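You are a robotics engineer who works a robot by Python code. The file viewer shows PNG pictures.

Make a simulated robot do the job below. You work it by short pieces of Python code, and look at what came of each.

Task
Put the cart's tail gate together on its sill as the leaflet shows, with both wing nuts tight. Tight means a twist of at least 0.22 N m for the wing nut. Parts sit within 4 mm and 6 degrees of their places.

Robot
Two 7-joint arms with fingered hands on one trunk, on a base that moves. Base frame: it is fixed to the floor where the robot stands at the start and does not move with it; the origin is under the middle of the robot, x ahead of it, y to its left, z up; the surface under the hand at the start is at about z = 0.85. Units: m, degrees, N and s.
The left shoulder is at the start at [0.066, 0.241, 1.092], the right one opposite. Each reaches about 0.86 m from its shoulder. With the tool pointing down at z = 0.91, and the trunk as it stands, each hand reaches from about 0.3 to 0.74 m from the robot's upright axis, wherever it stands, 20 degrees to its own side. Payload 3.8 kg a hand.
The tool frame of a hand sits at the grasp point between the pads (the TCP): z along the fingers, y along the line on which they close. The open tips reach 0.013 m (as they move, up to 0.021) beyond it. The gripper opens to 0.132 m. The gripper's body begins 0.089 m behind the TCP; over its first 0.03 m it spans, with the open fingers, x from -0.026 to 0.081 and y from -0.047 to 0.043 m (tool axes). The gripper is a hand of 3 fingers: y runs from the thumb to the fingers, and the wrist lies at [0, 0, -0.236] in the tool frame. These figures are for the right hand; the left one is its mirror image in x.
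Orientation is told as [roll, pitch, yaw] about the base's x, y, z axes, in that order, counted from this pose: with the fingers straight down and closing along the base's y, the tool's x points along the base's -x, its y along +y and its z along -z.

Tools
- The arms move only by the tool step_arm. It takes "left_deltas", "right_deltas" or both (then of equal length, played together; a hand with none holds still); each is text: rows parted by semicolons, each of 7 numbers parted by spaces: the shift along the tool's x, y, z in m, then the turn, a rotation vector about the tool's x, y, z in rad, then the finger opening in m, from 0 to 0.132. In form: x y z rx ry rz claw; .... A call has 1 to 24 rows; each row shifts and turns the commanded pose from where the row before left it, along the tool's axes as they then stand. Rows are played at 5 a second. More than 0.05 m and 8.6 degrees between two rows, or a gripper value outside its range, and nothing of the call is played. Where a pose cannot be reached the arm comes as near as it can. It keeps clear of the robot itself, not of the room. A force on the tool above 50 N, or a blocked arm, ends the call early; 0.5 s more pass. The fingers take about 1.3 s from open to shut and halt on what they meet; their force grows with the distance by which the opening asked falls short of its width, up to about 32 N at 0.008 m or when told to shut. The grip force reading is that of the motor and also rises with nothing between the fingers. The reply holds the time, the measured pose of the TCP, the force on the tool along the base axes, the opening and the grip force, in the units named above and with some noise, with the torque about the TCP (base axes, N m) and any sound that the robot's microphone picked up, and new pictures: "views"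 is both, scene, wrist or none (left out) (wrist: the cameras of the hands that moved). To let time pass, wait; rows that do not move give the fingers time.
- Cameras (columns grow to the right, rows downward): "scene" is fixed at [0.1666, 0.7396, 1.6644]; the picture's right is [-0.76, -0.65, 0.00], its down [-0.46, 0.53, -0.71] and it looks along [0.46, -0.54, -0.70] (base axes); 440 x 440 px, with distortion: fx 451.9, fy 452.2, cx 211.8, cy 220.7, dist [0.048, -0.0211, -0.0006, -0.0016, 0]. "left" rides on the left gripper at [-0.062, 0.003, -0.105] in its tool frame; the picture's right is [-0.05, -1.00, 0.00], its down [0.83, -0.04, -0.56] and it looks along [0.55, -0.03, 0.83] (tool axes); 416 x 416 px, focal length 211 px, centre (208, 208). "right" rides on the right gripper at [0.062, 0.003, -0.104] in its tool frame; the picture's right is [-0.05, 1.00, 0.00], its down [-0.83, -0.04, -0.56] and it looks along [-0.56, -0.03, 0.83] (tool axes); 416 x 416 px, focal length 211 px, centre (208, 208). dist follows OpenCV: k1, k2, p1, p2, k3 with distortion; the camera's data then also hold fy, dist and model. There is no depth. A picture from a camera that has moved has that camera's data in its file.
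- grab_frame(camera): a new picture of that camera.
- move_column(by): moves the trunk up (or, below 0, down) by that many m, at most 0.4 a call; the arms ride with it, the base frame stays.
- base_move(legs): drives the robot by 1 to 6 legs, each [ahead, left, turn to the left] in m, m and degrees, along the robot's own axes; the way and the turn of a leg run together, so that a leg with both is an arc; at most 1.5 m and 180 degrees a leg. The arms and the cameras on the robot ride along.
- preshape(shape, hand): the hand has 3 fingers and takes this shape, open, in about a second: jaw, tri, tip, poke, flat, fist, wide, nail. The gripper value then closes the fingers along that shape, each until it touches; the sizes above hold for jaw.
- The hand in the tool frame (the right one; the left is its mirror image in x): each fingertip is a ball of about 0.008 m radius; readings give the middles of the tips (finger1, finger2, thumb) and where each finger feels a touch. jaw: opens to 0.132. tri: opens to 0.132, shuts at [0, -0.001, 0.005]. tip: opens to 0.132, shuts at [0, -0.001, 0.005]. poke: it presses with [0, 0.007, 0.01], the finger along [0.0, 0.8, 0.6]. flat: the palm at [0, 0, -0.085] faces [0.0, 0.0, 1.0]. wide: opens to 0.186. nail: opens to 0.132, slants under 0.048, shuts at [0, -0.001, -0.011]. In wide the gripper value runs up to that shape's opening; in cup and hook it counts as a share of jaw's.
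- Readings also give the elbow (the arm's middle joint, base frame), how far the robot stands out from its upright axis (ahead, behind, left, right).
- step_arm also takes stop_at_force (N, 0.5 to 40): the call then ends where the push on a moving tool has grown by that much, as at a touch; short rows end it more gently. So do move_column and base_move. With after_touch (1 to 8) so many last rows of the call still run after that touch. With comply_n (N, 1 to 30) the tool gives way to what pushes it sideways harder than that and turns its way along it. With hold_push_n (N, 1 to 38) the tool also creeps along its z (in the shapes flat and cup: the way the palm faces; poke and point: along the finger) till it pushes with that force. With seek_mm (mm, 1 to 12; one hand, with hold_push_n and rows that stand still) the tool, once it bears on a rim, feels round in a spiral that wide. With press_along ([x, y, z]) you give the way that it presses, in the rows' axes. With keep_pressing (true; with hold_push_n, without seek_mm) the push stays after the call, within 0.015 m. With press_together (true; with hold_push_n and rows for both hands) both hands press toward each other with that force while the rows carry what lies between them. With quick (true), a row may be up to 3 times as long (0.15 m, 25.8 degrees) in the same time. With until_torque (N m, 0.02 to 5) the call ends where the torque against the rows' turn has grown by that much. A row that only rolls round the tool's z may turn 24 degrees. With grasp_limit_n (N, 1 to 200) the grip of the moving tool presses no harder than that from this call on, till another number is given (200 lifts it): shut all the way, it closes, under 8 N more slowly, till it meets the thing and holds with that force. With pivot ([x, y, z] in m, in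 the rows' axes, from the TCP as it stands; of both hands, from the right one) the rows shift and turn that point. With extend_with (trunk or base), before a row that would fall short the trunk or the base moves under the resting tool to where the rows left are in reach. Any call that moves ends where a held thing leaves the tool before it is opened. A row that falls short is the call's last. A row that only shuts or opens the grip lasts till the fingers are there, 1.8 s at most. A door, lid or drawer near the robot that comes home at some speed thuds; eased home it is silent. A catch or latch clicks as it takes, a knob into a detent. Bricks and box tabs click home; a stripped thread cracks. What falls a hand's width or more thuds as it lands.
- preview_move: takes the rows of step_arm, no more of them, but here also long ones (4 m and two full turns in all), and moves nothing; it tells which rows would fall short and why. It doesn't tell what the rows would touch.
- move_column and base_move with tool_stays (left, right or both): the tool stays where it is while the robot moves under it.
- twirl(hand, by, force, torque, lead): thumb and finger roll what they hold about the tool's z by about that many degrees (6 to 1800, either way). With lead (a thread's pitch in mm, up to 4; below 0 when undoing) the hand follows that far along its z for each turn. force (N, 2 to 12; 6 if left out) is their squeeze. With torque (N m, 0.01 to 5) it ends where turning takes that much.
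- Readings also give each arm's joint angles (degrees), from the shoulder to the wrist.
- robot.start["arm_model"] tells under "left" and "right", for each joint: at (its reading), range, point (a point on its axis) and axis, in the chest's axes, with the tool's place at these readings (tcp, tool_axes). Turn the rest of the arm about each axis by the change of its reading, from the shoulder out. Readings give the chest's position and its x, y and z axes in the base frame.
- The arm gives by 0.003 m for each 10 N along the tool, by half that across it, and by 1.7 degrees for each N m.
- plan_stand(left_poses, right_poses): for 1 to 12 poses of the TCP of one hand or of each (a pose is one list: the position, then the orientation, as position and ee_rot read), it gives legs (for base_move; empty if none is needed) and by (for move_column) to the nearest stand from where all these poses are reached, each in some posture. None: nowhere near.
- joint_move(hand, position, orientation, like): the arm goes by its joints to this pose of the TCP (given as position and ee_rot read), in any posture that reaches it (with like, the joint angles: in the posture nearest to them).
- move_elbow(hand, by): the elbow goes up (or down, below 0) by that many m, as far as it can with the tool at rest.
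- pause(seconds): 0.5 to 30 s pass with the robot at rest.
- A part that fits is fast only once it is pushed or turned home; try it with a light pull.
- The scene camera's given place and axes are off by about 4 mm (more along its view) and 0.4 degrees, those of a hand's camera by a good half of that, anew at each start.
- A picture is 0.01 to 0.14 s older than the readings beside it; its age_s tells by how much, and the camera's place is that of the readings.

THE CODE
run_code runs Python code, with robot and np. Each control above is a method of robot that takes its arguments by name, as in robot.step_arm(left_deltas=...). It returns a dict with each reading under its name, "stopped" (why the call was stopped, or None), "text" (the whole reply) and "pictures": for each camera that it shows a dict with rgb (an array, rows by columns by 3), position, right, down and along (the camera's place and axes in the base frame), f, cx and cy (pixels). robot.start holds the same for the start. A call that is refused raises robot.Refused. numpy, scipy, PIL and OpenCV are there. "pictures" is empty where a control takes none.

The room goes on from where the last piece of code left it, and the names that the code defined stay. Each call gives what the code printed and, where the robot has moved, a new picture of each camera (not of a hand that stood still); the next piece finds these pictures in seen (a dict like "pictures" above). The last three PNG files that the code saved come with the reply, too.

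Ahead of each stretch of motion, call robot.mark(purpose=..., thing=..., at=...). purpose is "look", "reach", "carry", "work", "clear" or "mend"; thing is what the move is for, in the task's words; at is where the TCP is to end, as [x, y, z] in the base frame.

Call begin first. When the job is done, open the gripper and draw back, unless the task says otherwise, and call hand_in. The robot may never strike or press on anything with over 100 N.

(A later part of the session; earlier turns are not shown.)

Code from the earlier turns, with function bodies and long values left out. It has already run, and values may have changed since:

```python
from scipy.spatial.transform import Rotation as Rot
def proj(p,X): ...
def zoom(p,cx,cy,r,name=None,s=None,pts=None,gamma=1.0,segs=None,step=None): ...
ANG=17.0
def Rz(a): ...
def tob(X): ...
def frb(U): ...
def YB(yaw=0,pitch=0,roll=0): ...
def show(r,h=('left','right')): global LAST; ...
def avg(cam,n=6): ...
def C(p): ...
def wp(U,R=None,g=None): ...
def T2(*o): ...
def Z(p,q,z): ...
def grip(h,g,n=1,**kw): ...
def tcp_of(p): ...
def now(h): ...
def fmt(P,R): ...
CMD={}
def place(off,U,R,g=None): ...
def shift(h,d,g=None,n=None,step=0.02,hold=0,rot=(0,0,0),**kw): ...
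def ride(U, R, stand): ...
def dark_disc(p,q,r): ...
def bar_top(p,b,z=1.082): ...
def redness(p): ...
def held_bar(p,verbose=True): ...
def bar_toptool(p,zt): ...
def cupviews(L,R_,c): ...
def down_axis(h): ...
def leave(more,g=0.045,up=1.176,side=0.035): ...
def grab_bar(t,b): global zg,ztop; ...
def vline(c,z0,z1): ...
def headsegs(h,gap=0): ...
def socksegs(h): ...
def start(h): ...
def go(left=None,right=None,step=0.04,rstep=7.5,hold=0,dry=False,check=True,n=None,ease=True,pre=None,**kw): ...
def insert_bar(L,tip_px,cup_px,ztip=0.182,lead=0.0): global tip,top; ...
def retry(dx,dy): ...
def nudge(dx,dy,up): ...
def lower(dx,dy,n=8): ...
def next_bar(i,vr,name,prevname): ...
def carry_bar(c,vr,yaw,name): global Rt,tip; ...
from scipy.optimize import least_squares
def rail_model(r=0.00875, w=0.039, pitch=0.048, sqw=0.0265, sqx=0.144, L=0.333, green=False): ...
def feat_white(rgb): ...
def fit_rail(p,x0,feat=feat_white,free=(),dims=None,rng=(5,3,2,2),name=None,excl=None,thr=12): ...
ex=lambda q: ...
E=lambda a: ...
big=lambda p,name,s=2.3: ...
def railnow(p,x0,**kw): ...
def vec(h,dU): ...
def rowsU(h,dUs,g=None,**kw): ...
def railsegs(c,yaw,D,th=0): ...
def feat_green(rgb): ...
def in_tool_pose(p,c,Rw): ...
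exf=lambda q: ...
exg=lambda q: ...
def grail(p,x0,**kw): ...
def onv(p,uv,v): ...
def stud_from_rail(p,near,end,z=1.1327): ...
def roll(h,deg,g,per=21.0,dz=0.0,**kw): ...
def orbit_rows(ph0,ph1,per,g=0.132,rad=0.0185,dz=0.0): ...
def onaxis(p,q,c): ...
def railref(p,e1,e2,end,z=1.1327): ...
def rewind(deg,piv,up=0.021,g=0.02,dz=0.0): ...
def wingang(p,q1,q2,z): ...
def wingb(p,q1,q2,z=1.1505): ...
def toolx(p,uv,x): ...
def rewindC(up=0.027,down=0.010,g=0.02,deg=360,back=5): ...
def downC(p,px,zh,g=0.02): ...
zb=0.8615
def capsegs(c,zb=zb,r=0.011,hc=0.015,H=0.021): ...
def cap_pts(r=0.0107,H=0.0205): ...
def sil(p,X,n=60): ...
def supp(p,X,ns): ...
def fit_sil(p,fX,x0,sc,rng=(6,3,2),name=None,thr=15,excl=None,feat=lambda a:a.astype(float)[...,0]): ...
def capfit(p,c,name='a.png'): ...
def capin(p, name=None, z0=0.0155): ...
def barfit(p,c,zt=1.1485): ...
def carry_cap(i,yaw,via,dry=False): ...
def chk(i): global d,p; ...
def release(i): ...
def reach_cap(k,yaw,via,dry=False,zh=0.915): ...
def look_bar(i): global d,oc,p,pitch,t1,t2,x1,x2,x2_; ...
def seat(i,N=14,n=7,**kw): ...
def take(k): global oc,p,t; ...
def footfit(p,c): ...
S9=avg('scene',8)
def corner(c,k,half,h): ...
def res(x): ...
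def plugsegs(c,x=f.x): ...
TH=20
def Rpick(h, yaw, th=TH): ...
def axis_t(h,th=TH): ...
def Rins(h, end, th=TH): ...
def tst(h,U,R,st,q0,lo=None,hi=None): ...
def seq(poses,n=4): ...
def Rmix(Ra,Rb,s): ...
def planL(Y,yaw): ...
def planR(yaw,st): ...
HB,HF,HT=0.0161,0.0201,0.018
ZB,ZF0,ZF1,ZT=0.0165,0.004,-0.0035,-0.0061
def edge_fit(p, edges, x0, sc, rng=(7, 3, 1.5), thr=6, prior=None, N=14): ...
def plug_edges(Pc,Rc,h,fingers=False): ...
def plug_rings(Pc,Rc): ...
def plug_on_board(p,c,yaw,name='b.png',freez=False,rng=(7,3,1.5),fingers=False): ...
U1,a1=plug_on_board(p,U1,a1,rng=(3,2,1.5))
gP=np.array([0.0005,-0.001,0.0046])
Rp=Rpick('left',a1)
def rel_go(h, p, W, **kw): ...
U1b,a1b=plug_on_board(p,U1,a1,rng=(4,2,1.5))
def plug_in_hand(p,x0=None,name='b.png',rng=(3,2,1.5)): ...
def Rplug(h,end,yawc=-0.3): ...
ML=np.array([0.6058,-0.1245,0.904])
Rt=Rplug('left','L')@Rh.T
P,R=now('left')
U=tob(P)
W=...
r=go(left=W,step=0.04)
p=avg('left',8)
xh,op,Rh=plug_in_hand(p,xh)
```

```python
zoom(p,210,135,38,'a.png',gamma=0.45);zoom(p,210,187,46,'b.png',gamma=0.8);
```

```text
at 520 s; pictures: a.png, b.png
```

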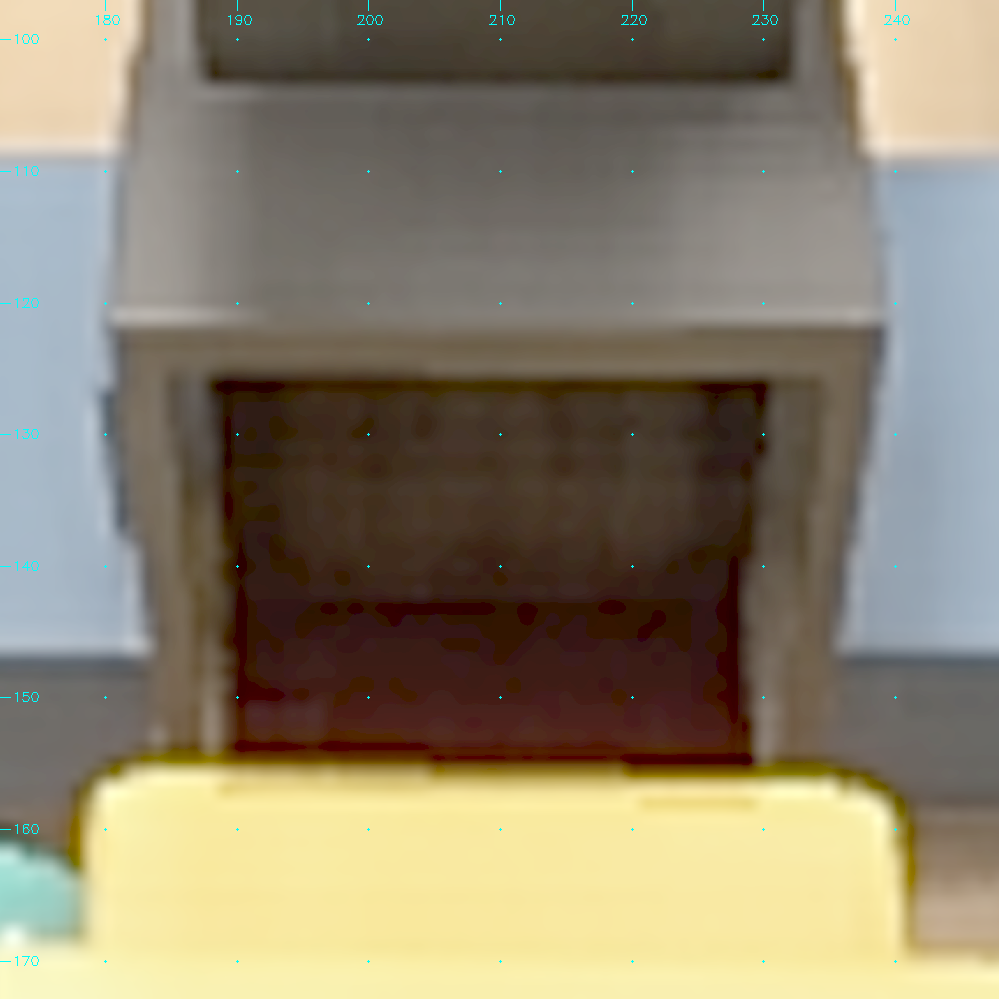

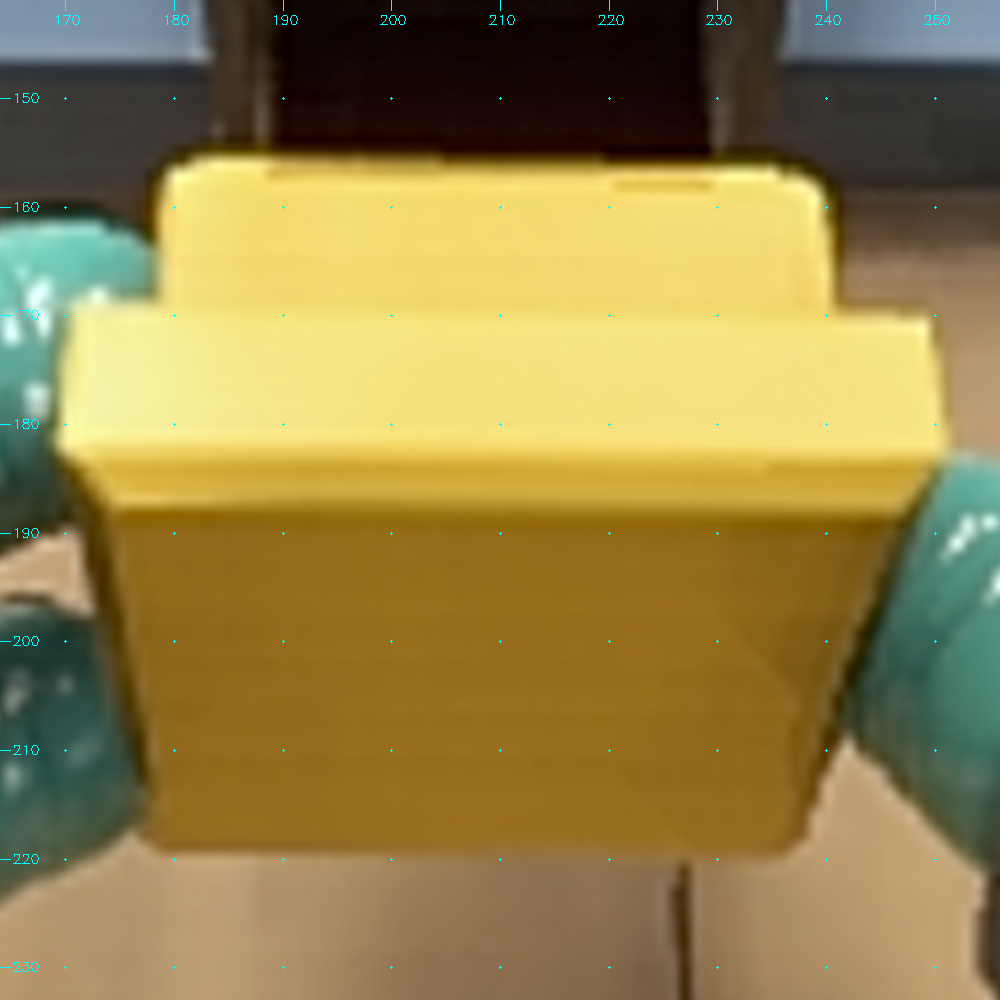

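```python
def plug_pnp(p,obs,x0,name='b.png',wz=300):
    # obs: dict of picture corners; l/r are picture left/right
    h=p['cam'];P,R=tcp_of(p);s=1 if h=='left' else -1;R0=Rot.from_euler('y',-s*TH,degrees=True).as_matrix()
    mk_=lambda x:(P+R@x[:3],R@R0@Rot.from_rotvec(np.radians(x[3:6])).as_matrix())
    c=-s;M={}
    for sd,y in(('l',s),('r',-s)):
        M['F0'+sd]=(c*HF,y*HF,ZF0);M['F1'+sd]=(c*HF,y*HF,ZF1);M['T'+sd]=(c*HT,y*HT,ZT);M['Tf'+sd]=(-c*HT,y*HT,ZT);M['F1f'+sd]=(-c*HF,y*HF,ZF1);M['B'+sd]=(c*0.0168,y*0.0168,ZB-0.0008)
    X=np.array([M[k] for k in obs]);q=np.array(list(obs.values()))
    def rs(x):
        Pc,Rc=mk_(x);return np.r_[(proj(C(p),Pc+X@Rc.T)-q).ravel(),(x[2]-x0[2])*wz]
    f=least_squares(rs,x0,x_scale=[1e-3]*3+[1]*3);x=f.x;print('held plug',x.round(4),np.sqrt(np.mean(f.fun**2)).round(2),dict(zip(obs,f.fun[:-1].reshape(-1,2).round(1).tolist())))
    Pc,Rc=mk_(x);qq=proj(C(p),Pc[None])[0]
    if name: zoom(C(p),round(qq[0]),round(qq[1]),55,name,segs=plug_rings(Pc,Rc))
    return x,x[:3],R0@Rot.from_rotvec(np.radians(x[3:6])).as_matrix()
ob={'F0l':(170.6,168.6),'F0r':(250,170),'F1l':(169.15,182.1),'F1r':(251.4,182.9),'Tl':(173.9,187.3),'Tr':(246.5,188.3),'Tfl':(178.5,219.3),'Tfr':(236.2,219.7),'F1fl':(176.6,217.4),'F1fr':(238.3,217.8),'Bl':(178.8,156.0),'Br':(239.8,157.3)}
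xh,op,Rh=plug_pnp(p,ob,np.r_[0.001,-0.002,0.004,0,-6,0])
def mouth_edges(c,end,hw=0.020,low=0.6):
    Rm=Rplug('left',end,c[3]);P0=frb(c[:3])   # x down, y across, z into the tube
    L=[((-hw,-hw*.85,0),(-hw,hw*.85,0)),((-hw+0.003,-hw*.65,0),(-hw+0.003,hw*.65,0))]
    for y in(-hw,hw): L+=[((-hw,y,0.002),(-hw,y,0.016)),((-hw*.9,y,0),(hw*low,y,0))]
    return [(P0+Rm@np.array(a),P0+Rm@np.array(b)) for a,b in L]
def mouth_fit(p,c0,end,wz=0,rng=(4,2,1.5),low=0.2,name='a.png',hw=0.020):
    x,n,e=edge_fit(p,lambda x:mouth_edges([*x,-0.3],end,hw,low),c0,[1e-3]*3,rng=rng,thr=5,prior=lambda x:[(x[2]-c0[2])*wz])
    Rm=Rplug('left',end);sg=[frb(x)+np.array([[a*k,b*k,0] for a,b in((1,1),(1,-1),(-1,-1),(-1,1),(1,1))])@Rm.T for k in(hw,0.017)]+[np.array(e_) for e_ in mouth_edges([*x,-0.3],end,hw)]
    q=proj(C(p),frb(x[None]))[0];print('mouth',x.round(4),n,e)
    if name: zoom(C(p),round(q[0]),round(q[1]),45,name,segs=sg,gamma=0.5)
    return x
m=mouth_fit(p,ML,'L');m2=mouth_fit(p,[ML[0],ML[1],0.9036],'L',wz=1e5,name=None)
P,R=tcp_of(p);print('plug centre',tob(P+R@op).round(4),'nose',tob(P+R@(op+Rh@[0,0,ZB])).round(4),'rot err',np.degrees(Rot.from_matrix(Rplug('left','L').T@R@Rh).as_rotvec()).round(1))
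```

```text
held plug [ 0.0001 -0.0013  0.0025 -2.1324 -7.6177 -0.4184] 0.45 {'F0l': [-0.2, 0.3], 'F0r': [-0.3, 0.2], 'F1l': [0.2, -1.0], 'F1r': [-0.1, -0.7], 'Tl': [-0.1, 0.7], 'Tr': [0.3, 0.6], 'Tfl': [1.0, 0.3], 'Tfr': [-0.7, 0.2], 'F1fl': [0.1, -0.1], 'F1fr': [-0.4, -0.1], 'Bl': [-0.0, -0.2], 'Br': [0.4, -0.3]}
mouth [ 0.605  -0.1247  0.9043] 84 0.13
mouth [ 0.605  -0.1255  0.9036] 84 0.29
plug centre [ 0.6064 -0.0717  0.9142] nose [ 0.6064 -0.0882  0.9146] rot err [-0.3 -1.6  1.9]
at 520 s; pictures: b.png, a.png
```

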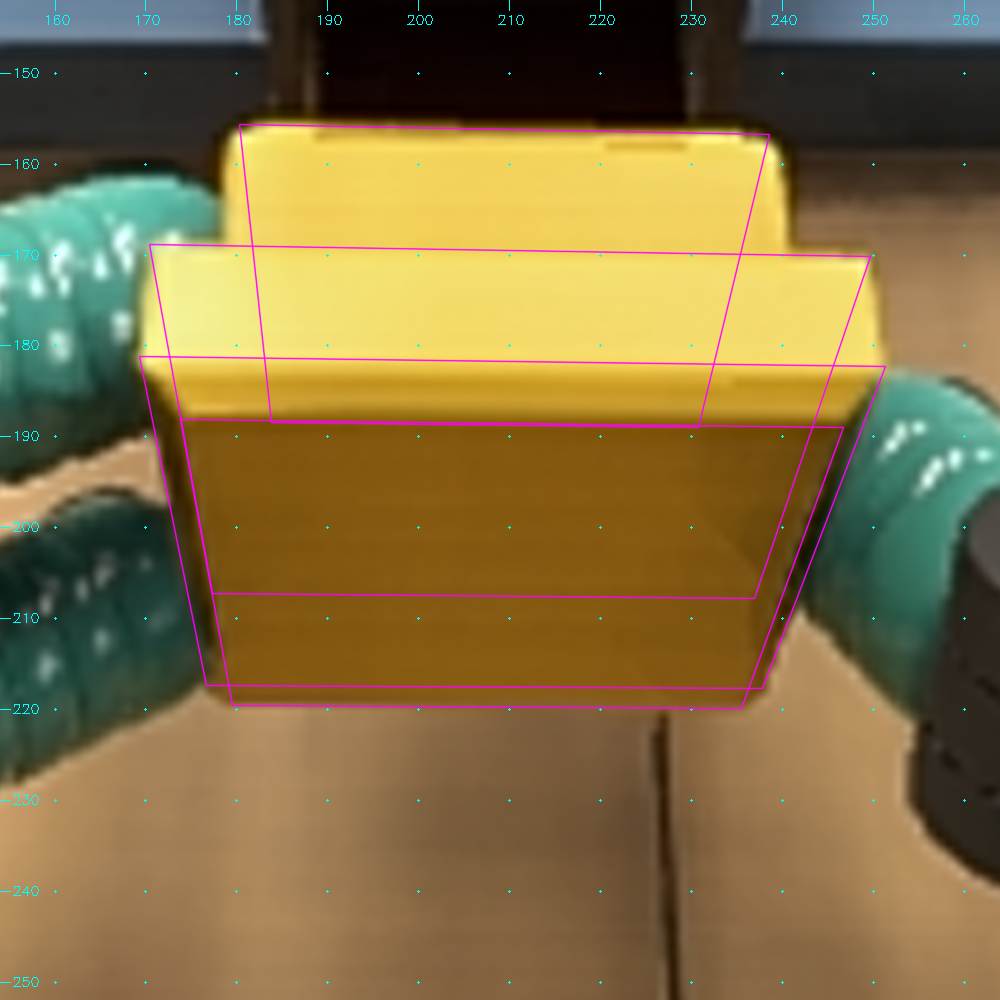

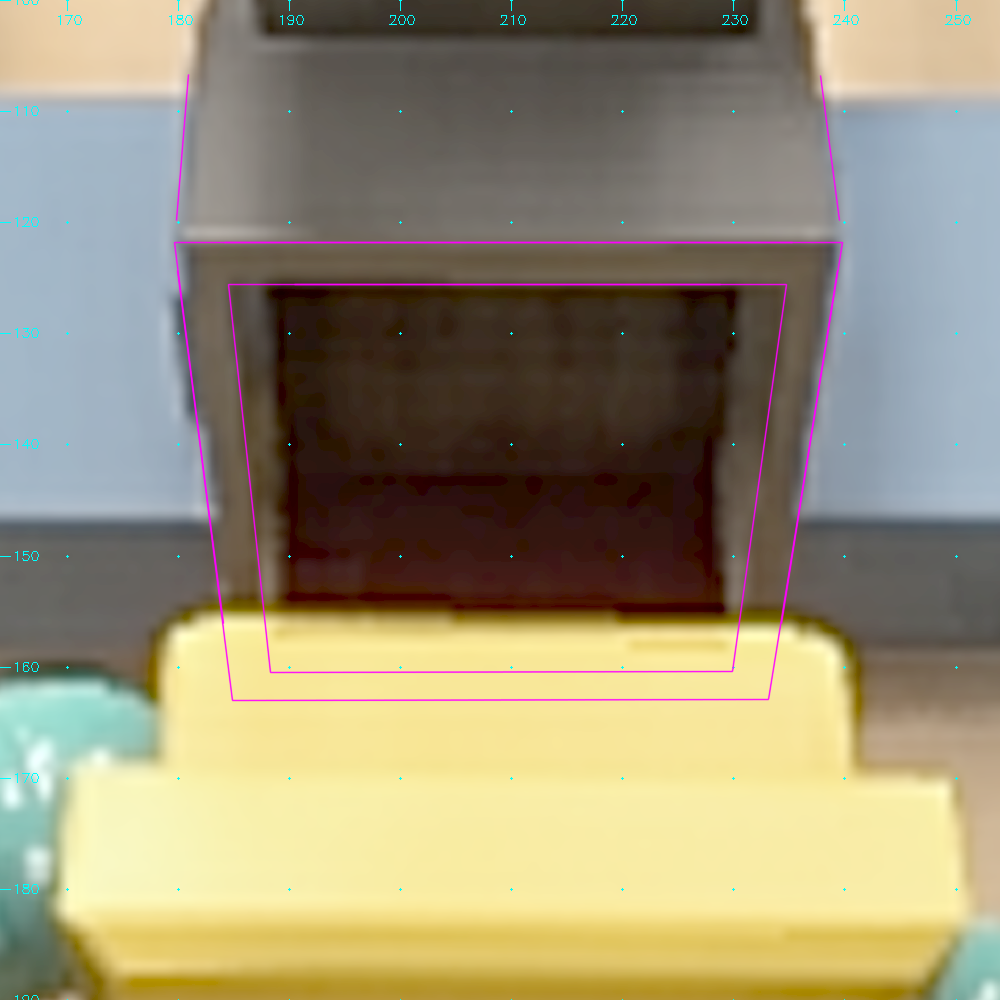

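```python
Rt=Rplug('left','L')@Rh.T;on=op+Rh@[0,0,ZB];m=np.array([0.605,-0.1248,0.9041])
r=rel_go('left',p,[place(on,m+[0,0.02,0.002],Rt,0),place(on,m+[0,0.006,0],Rt,0)],step=0.015)
p=avg('left',8);L111=p;m1=mouth_fit(p,m,'L',rng=(3,2,1.5),low=-0.5);zoom(p,210,170,55,'b.png',gamma=0.6)
P,R=tcp_of(p);print('nose',tob(P+R@on).round(4),'rot err',np.degrees(Rot.from_matrix(Rplug('left','L').T@R@Rh).as_rotvec()).round(1))
```

```text
t=520.9 stopped=None base(b)=[ 0.2109 -0.0002] hd=15.9
  left U [ 0.6073 -0.0999  0.9056] rpy [  0.8 -62.5 -93. ] F [ 0.4  0.1 -0.4] T [ 0.01 -0.    0.05] w 0.0343 gf 17.8 q [  65   44  -74  102  -69   24 -140]
   > left_touch: [[-0.0099, 0.0186, 0.0017], [0.0107, 0.0193, 0.0042], [-0.0003, -0.02, 0.0041]]
   > left joints allow a turn about the tool's z of: [30.0, -360.0]
   now left [ 0.6073 -0.1002  0.9062] [  0.9  -62.46 -93.01] err mm [ 0.9 -0.   0.8]
mouth [ 0.6055 -0.1246  0.9042] 84 0.27
nose [ 0.606  -0.1189  0.905 ] rot err [-0.2 -0.1  0.1]
at 521 s; pictures: scene, left, a.png, b.png
```

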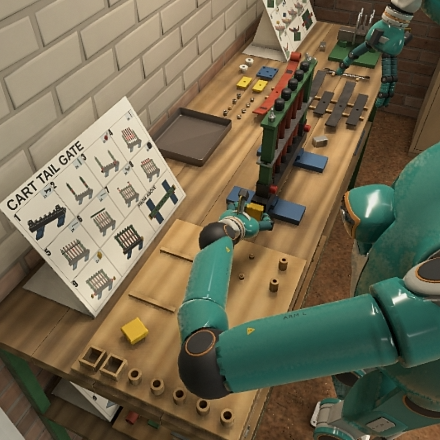

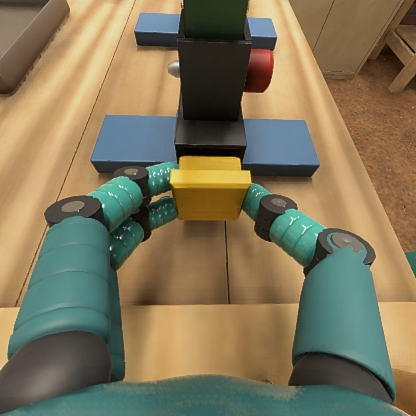

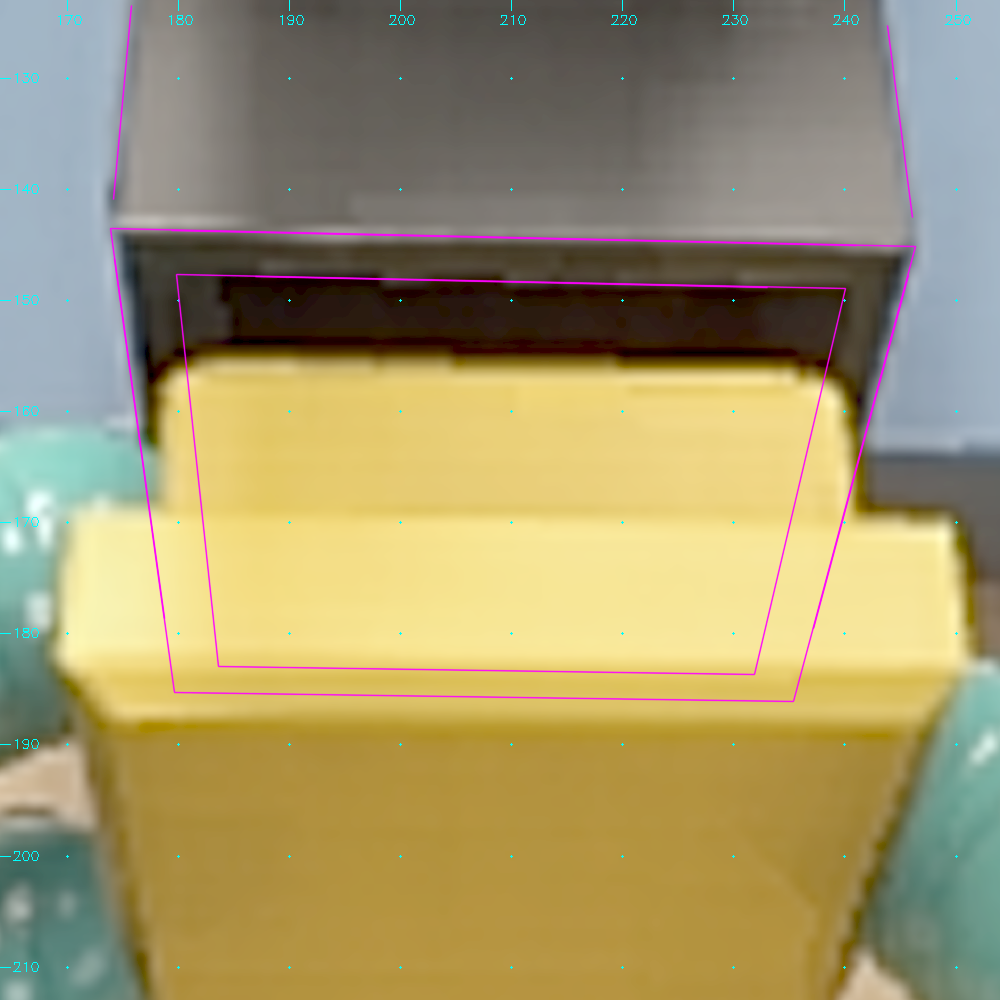

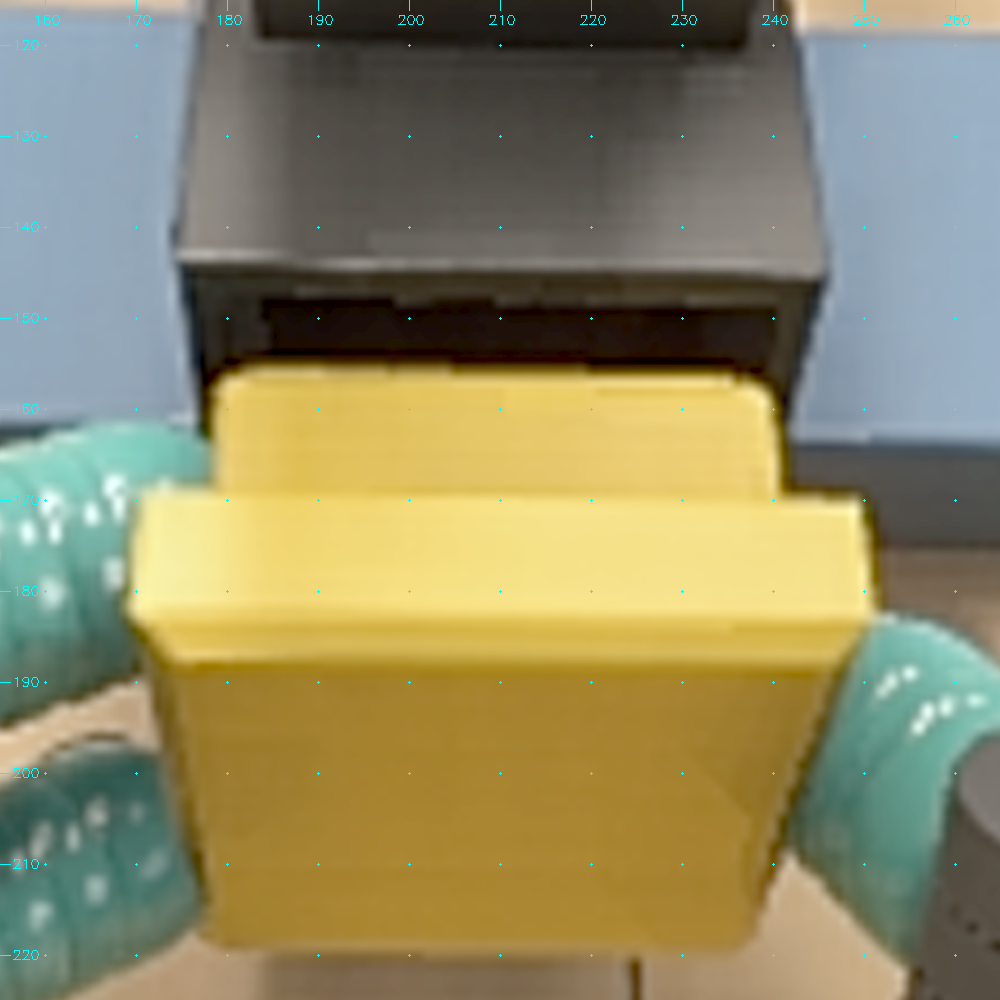

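```python
robot.mark(purpose='work',thing='push yellow end plug into the left end of the sill',at=[float(a) for a in frb(ML+[0,0.006,0.001])])
P,R=tcp_of(p);axp=R.T@Rplug('left','L')[:,2];e=m1-tob(P+R@on);e[1]=0;dd=R.T@frb(e)
def slide(h,dd,axp,N,n,**kw):
    rows=['%.5f %.5f %.5f 0 0 0 0'%tuple(dd)]+['0 0 0 0 0 0 0']*(n-1)
    r=robot.step_arm(**{h+'_deltas':'; '.join(rows)},hold_push_n=N,press_along=[float(a) for a in axp],**kw);CMD.pop(h,None);show(r,h);return r
r=slide('left',dd,axp,4,4)
p=avg('left',6);zoom(p,210,170,55,'b.png',gamma=0.6);P,R=tcp_of(p);print('nose',tob(P+R@on).round(4));m2=mouth_fit(p,m1,'L',rng=(3,2,1.5),low=-0.7,name=None)
```

```text
t=522.2 stopped=None base(b)=[ 0.2109 -0.0002] hd=15.9
  left U [ 0.6075 -0.1043  0.9042] rpy [  0.9 -62.5 -93.1] F [1.3 0.4 1. ] T [-0.01 -0.01  0.01] w 0.0343 gf 18.1 q [  65   43  -75  102  -70   24 -139]
   > left_mean force: [-0.03, -0.04, -0.05]
   > left_touch: [[-0.0111, 0.0196, 0.0031], [0.0107, 0.0196, 0.0048], [0.0004, -0.0207, 0.0042]]
   > right_mean force: [0.02, 0.03, 0.09]
   > left joints allow a turn about the tool's z of: [40.0, -360.0]
nose [ 0.6063 -0.1249  0.9029]
mouth [ 0.6062 -0.1247  0.9029] 84 0.32
at 522 s; pictures: scene, left, b.png
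```

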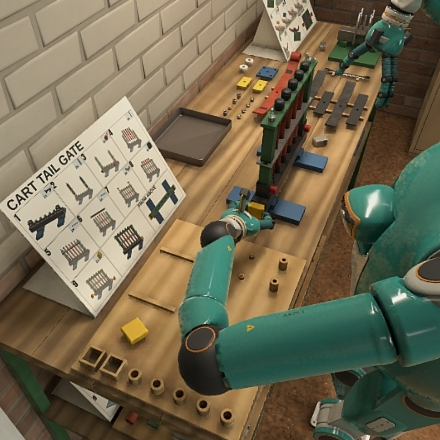

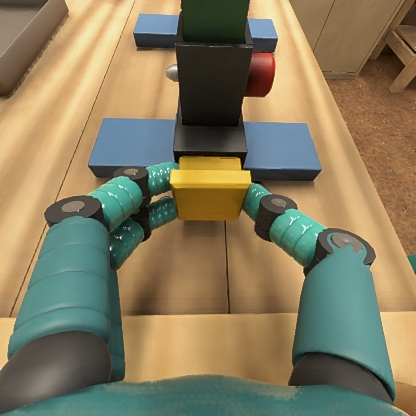

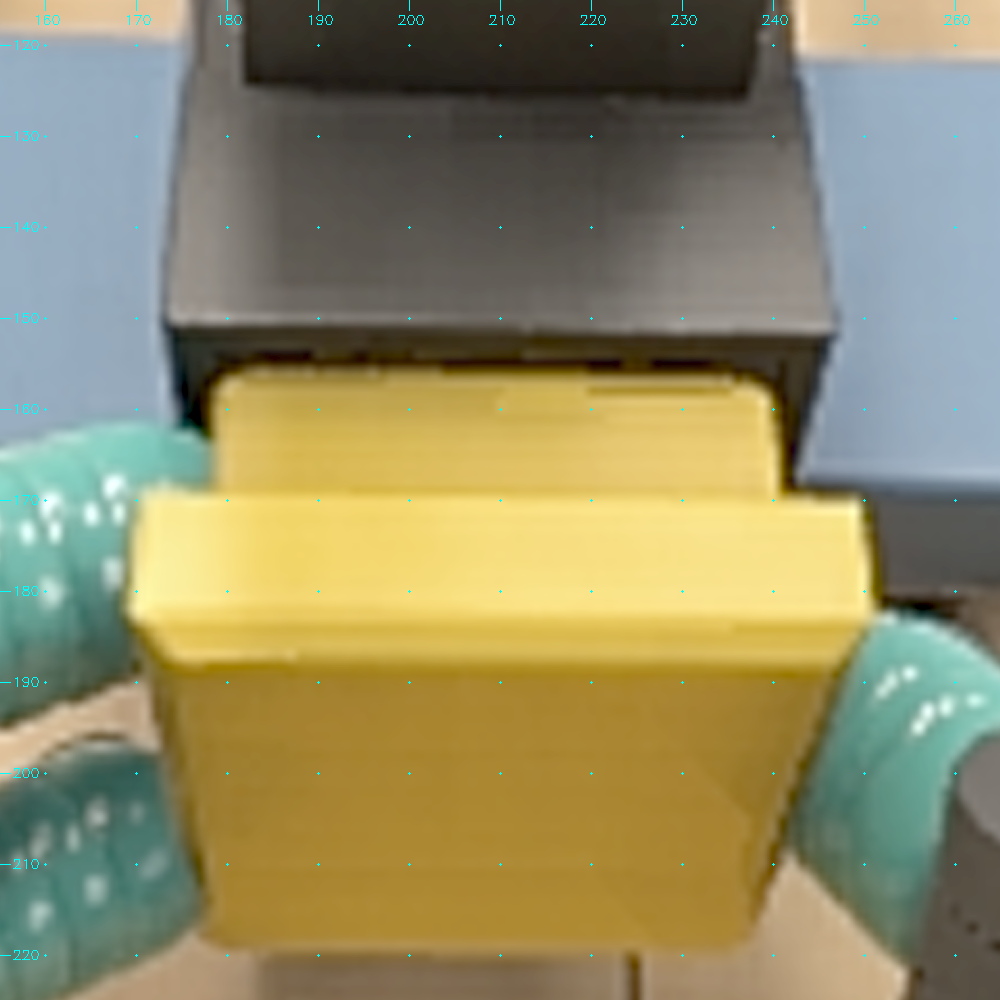

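```python
r=slide('left',[0,0,0],axp,8,5)
p=avg('left',6);zoom(p,210,170,55,'b.png',gamma=0.6);P,R=tcp_of(p);print('nose',tob(P+R@on).round(4))
```

```text
t=523.3 stopped=None base(b)=[ 0.2109 -0.0002] hd=15.9
  left U [ 0.6066 -0.1065  0.9048] rpy [  0.6 -62.4 -92.8] F [-0.2  7.8  1.8] T [-0.05  0.03  0.12] w 0.0343 gf 18.1 q [  66   42  -75  102  -70   24 -139]
   > left_mean force: [-1.87, 5.32, 0.59]
   > left_touch: [[-0.0118, 0.0196, 0.0052], [0.0115, 0.0203, 0.0049], [0.0001, -0.0196, 0.0038]]
   > right_mean force: [-0.09, -0.02, 0.07]
   > left joints allow a turn about the tool's z of: [40.0, -360.0]
nose [ 0.6062 -0.1261  0.9043]
at 523 s; pictures: scene, b.png
```

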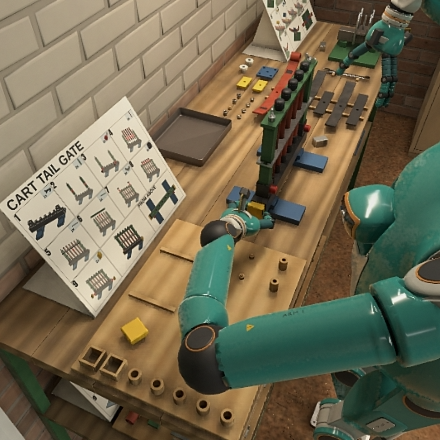

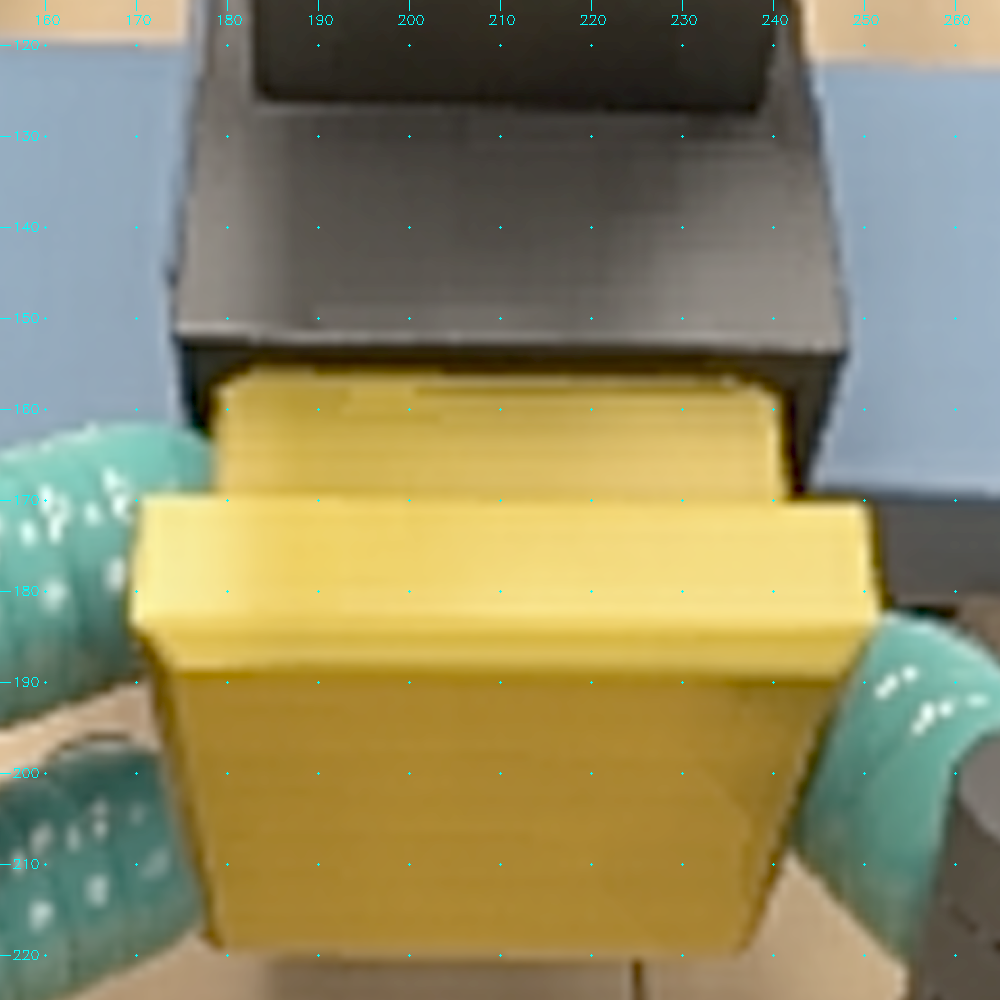

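```python
r=slide('left',R.T@frb([-0.0014,0,0]),axp,6,5)
p=avg('left',6);zoom(p,210,170,55,'b.png',gamma=0.6);P,R=tcp_of(p);print('nose',tob(P+R@on).round(4))
```

```text
t=524.5 stopped=None base(b)=[ 0.2109 -0.0002] hd=15.9
  left U [ 0.6064 -0.1064  0.9049] rpy [  0.7 -62.4 -92.8] F [2.5 6.1 0.7] T [-0.01  0.04  0.11] w 0.0343 gf 18.0 q [  66   43  -75  102  -70   24 -138]
   > left_mean force: [-0.02, 6.27, 0.53]
   > left_touch: [[-0.012, 0.0185, 0.0051], [0.0119, 0.0199, 0.0048], [-0.0004, -0.0204, 0.0042]]
   > right_mean force: [-0.31, 0.15, -0.39]
   > left joints allow a turn about the tool's z of: [40.0, -360.0]
nose [ 0.6061 -0.1261  0.9043]
at 525 s; pictures: scene, b.png
```

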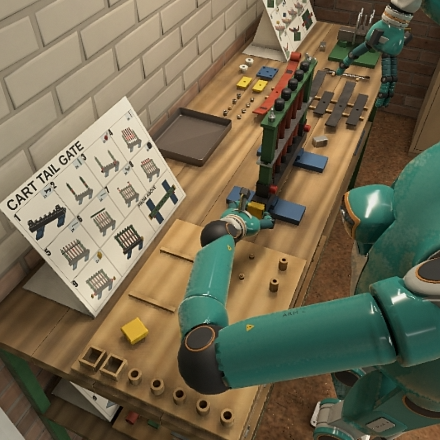

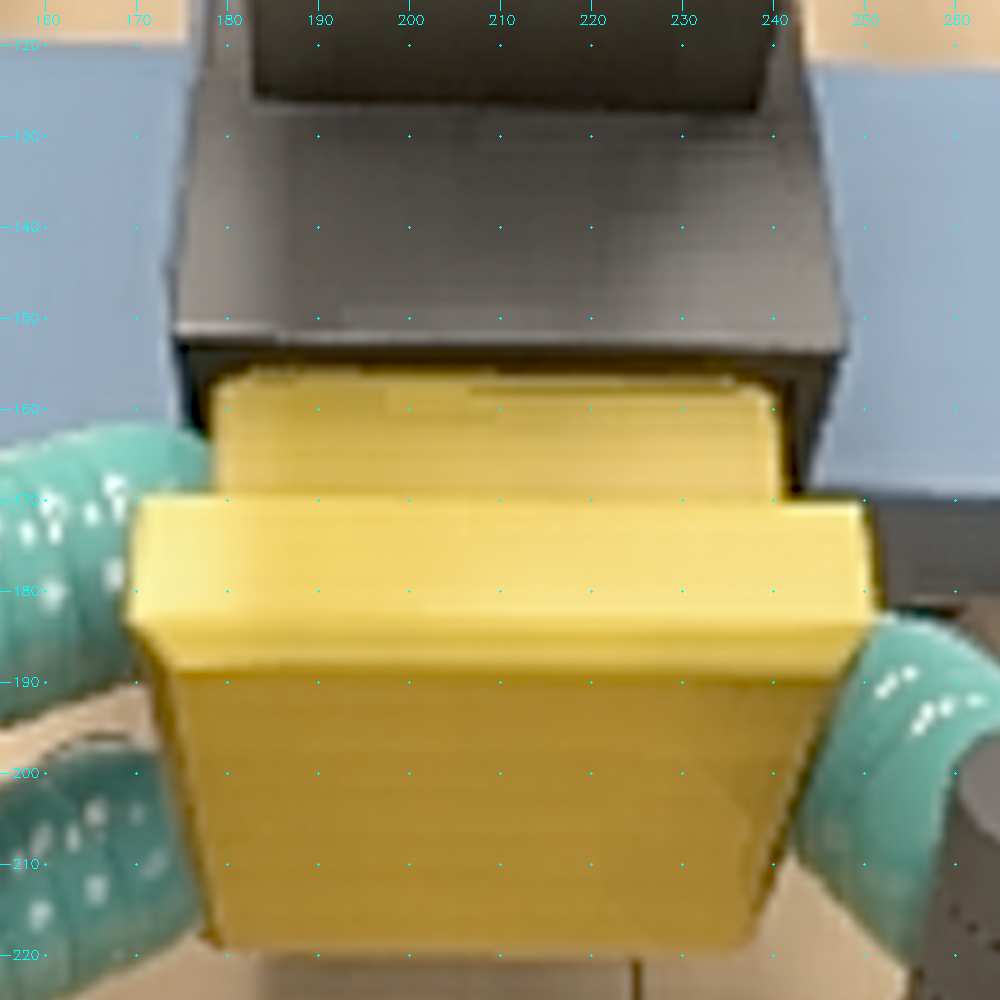

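```python
r=slide('left',R.T@frb([-0.0004,0,0]),axp,2,4)
p=avg('left',6);zoom(p,210,170,55,'b.png',gamma=0.6);P,R=tcp_of(p);print('nose',tob(P+R@on).round(4))
```

```text
t=525.5 stopped=None base(b)=[ 0.2109 -0.0002] hd=15.9
  left U [ 0.6052 -0.1048  0.9059] rpy [  0.8 -62.5 -92.9] F [0.8 2.8 0. ] T [-0.04  0.01  0.06] w 0.0344 gf 18.4 q [  65   43  -75  102  -70   24 -138]
   > left_mean force: [0.7, 3.62, -0.11]
   > left_touch: [[-0.0126, 0.021, 0.0047], [0.0106, 0.0205, 0.0054], [-0.0003, -0.0203, 0.004]]
   > right_mean force: [-0.24, -0.26, -0.09]
   > left joints allow a turn about the tool's z of: [40.0, -360.0]
nose [ 0.6059 -0.1249  0.9035]
at 526 s; pictures: scene, b.png
```

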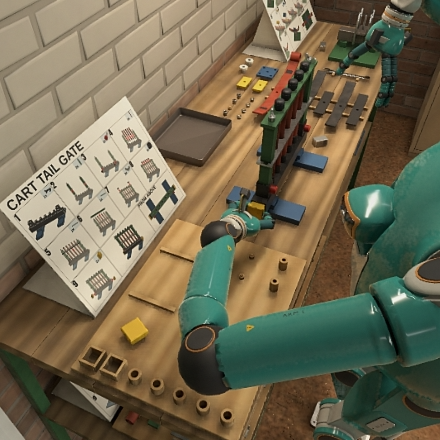

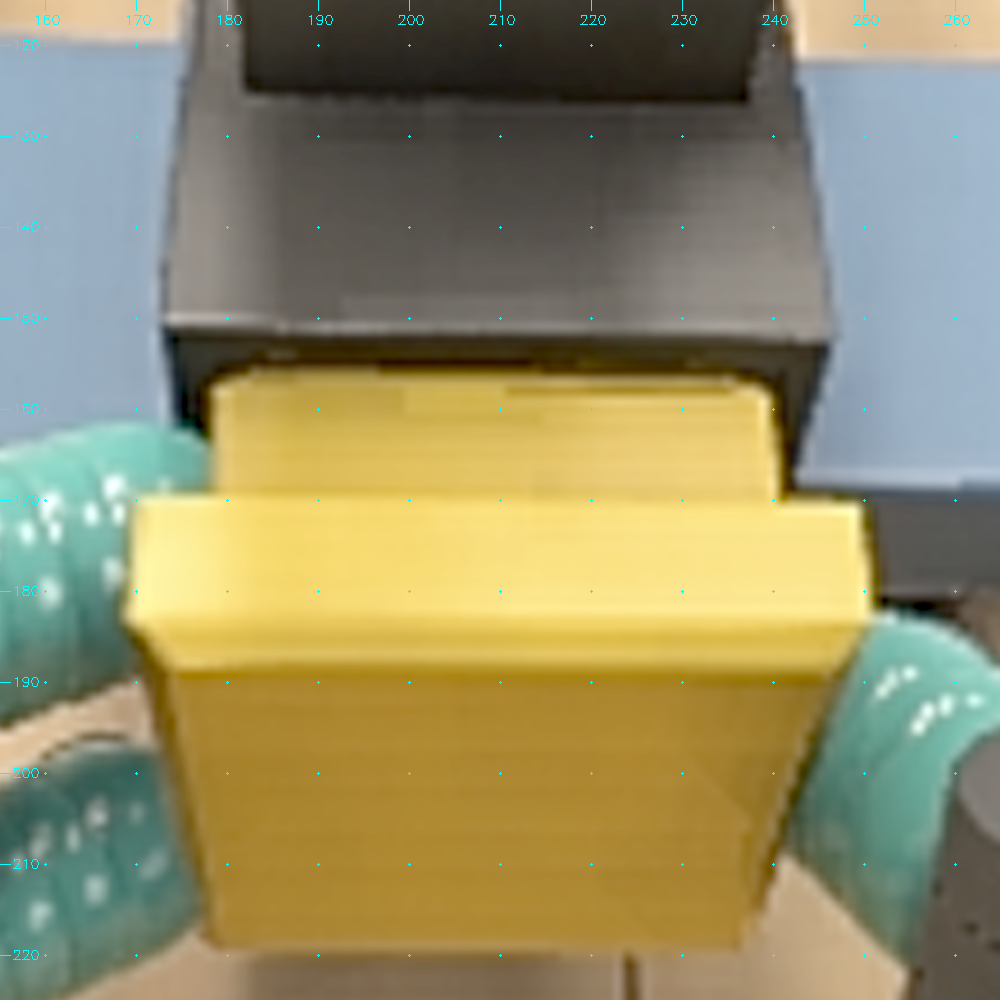

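```python
print(Z(S9,(251,257),zb+0.01),Z(S9,(241,277),zb+0.01))
B1=np.array([0.63,0.12,zb+ZB]);Rd=YB(-88)@Rh.T
P,R=now('left');U=tob(P)
W=[wp(U+[0,0.03,0.003],R,0),place(op,[0.612,-0.02,0.93],Rmix(R,Rd,0.15),0),place(op,[0.625,0.08,0.945],Rmix(R,Rd,0.65),0),place(op,B1+[0,0,0.02],Rd,0)]
go(left=W,step=0.04,dry=True)
robot.mark(purpose='mend',thing='regrip the yellow end plug on the board',at=[float(a) for a in frb(B1)])
r=go(left=W,step=0.04);print(tob(r['left_elbow']))
p=avg('left',6);big(p,'a.png');P,R=tcp_of(p);print(tob(P+R@op));zoom(C(p),210,187,46,'b.png',segs=plug_rings(P+R@op,R@Rh));
```

```text
[0.5721 0.0052 0.8715] [0.5716 0.0687 0.8715]
14 rows; preview: every row is in reach
t=529.4 stopped=None base(b)=[ 0.2109 -0.0002] hd=15.9
  left U [0.6287 0.1165 0.9009] rpy [ -3.   27.8 -90.2] F [ 0.5  0.5 -1. ] T [ 0.    0.   -0.01] w 0.0343 gf 17.8 q [ 103   32 -103   93  -82   89 -101]
   > left_touch: [[-0.011, 0.0193, 0.0025], [0.0105, 0.0206, 0.0055], [0.0, -0.0208, 0.0045]]
   > left joints allow a turn about the tool's z of: [70.0, -290.0]
   now left [0.6296 0.1159 0.9019] [ -3.01  27.82 -90.13] err mm [-1.8 -2.9  1.7]
[0.5597 0.2583 1.2483]
[0.6282 0.1171 0.8997]
at 529 s; pictures: scene, left, a.png, b.png
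```

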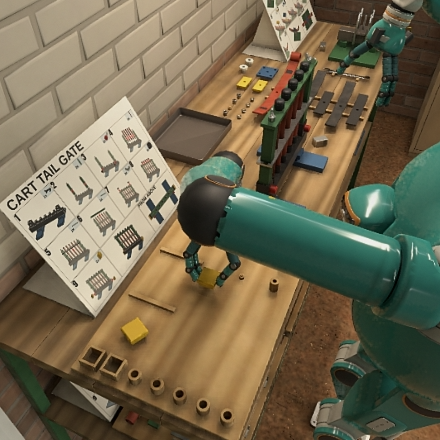

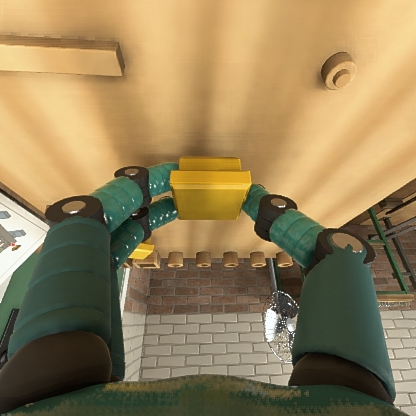

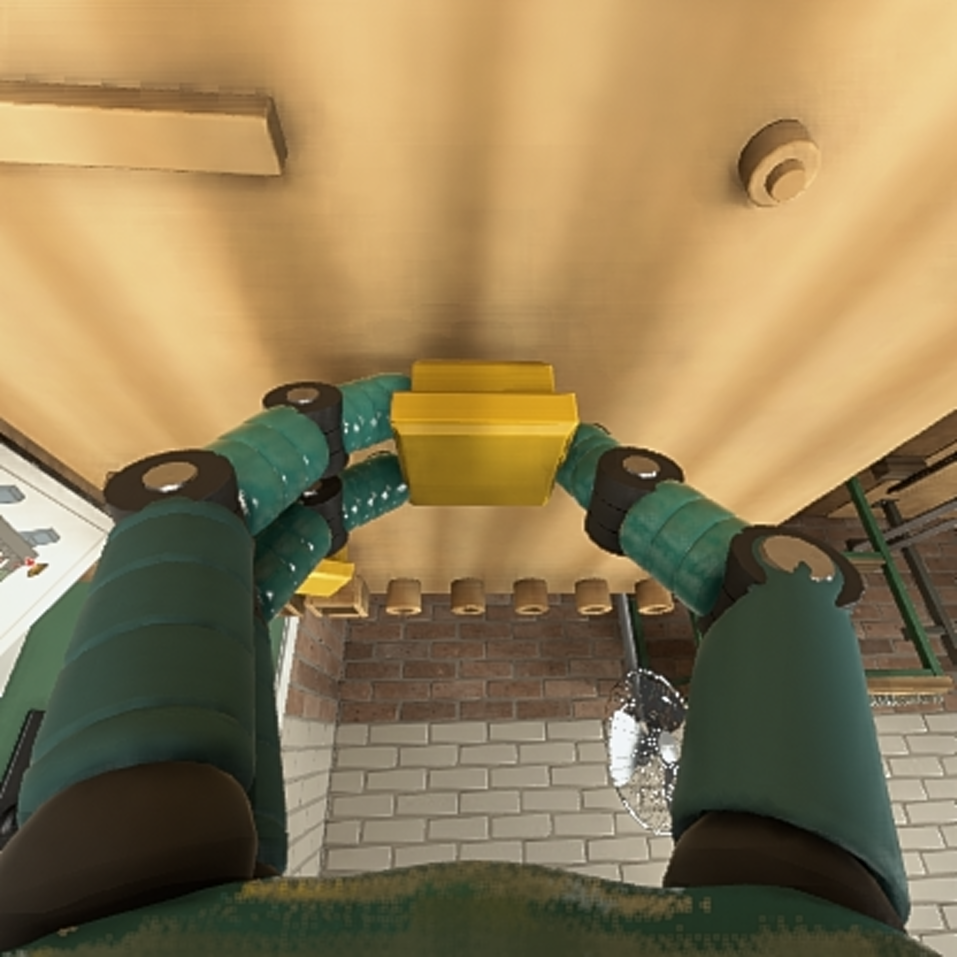

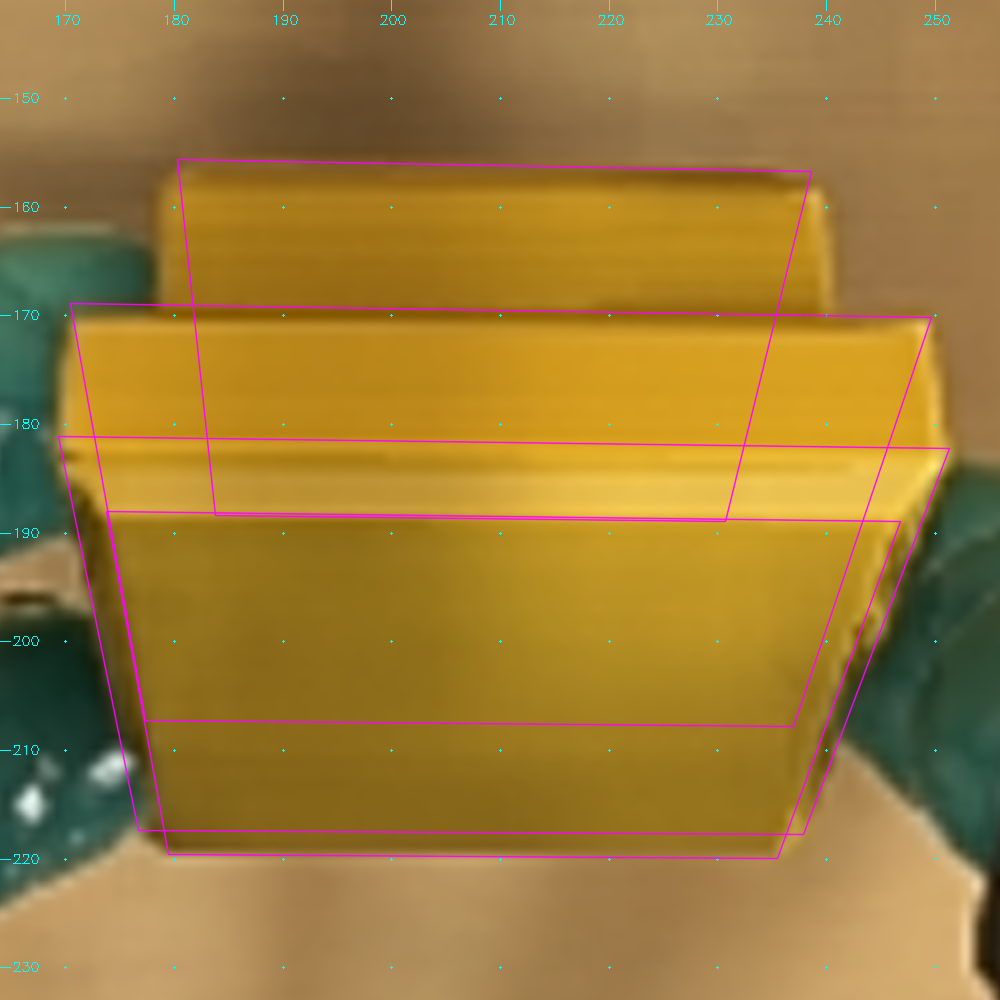

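```python
r=rowsU('left',[[0,0,-0.012],[0,0,-0.006],[0,0,-0.002],[0,0,-0.002]],stop_at_force=2.5)
P,R=now('left');print(tob(P+R@op),r['left_touch'])
```

```text
t=531.0 stopped=stopped in row 4 (left hand): the force on the tool changed by as much as was asked; the commanded pose now lies on the row's line, as far along as the tool got base(b)=[ 0.2109 -0.0002] hd=15.9
  left U [0.6301 0.1177 0.8856] rpy [ -3.   27.8 -90.2] F [-0.1 -0.5 -0.2] T [ 0.02  0.02 -0.02] w 0.0335 gf 18.4 q [ 102   31 -104   92  -84   88 -100]
   > left_touch: [[-0.0111, 0.0184, 0.0032], [0.0109, 0.0197, 0.0053], [-0.0008, -0.0202, 0.0035]]
   > left joints allow a turn about the tool's z of: [70.0, -290.0]
   > stopped in row 4 (left hand): the force on the tool changed by as much as was asked; the commanded pose now lies on the row's line, as far along as the tool got
   now [0.6318 0.1165 0.8868] [ -3.06  27.74 -90.28]
[0.6304 0.1177 0.8847] [[-0.0111, 0.0184, 0.0032], [0.0109, 0.0197, 0.0053], [-0.0008, -0.0202, 0.0035]]
at 531 s; pictures: scene, left
```

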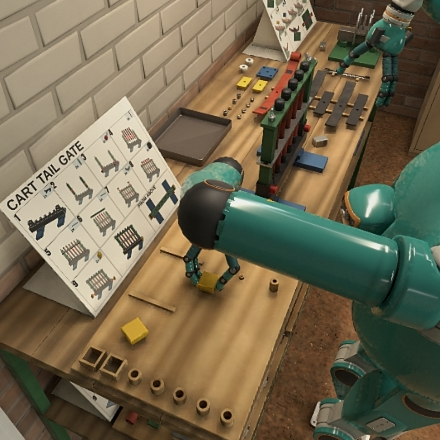

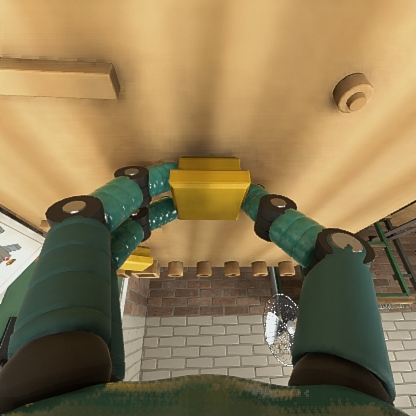

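```python
r=rowsU('left',[[0,0,-0.0052]])
P,R=now('left');print(tob(P+R@op))
r=shift('left',[0,0,0],g=0.05,n=2)
p=avg('left',6);U1,a1=plug_on_board(p,tob(P+R@op),-88,rng=(4,2,1.5));print(fmt(*tcp_of(p)))
```

```text
t=531.7 stopped=None base(b)=[ 0.2109 -0.0002] hd=15.9
  left U [0.6298 0.1179 0.8825] rpy [ -3.   27.9 -90.1] F [ 0.9 -0.2  1.6] T [-0.   -0.04  0.01] w 0.0335 gf 17.9 q [ 101   31 -104   92  -84   88 -100]
   > left_touch: [[-0.0122, 0.0184, 0.0048], [0.0109, 0.0207, 0.005], [0.0003, -0.0203, 0.0034]]
   > left joints allow a turn about the tool's z of: [70.0, -290.0]
   now [0.6295 0.1176 0.8833] [ -2.97  27.77 -90.19]
[0.6281 0.1188 0.8811]
t=533.5 stopped=None base(b)=[ 0.2109 -0.0002] hd=15.9
  left U [0.6294 0.1181 0.8838] rpy [ -2.7  27.8 -89.6] F [-0.7 -0.4  4. ] T [-0.04 -0.12 -0.04] w 0.0512 gf 0.1 q [ 101   31 -104   92  -84   88 -100]
   > left_mean force: [-1.0, -0.18, 2.87]
   > left_touch: [[-0.0159, 0.0354, 0.0142], -, -]
   > right_mean force: [-0.07, -0.01, 0.1]
   > left joints allow a turn about the tool's z of: [70.0, -290.0]
   now [0.6299 0.1162 0.8842] [ -2.69  27.67 -89.6 ]
plug [  0.6287   0.1203 -89.0231   0.878 ] 66 0.42 in tool [ 0.0007 -0.0008  0.0074]
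[0.6299 0.1162 0.8842] [ -2.69  27.67 -89.6 ]
at 534 s; pictures: scene, left, b.png
```

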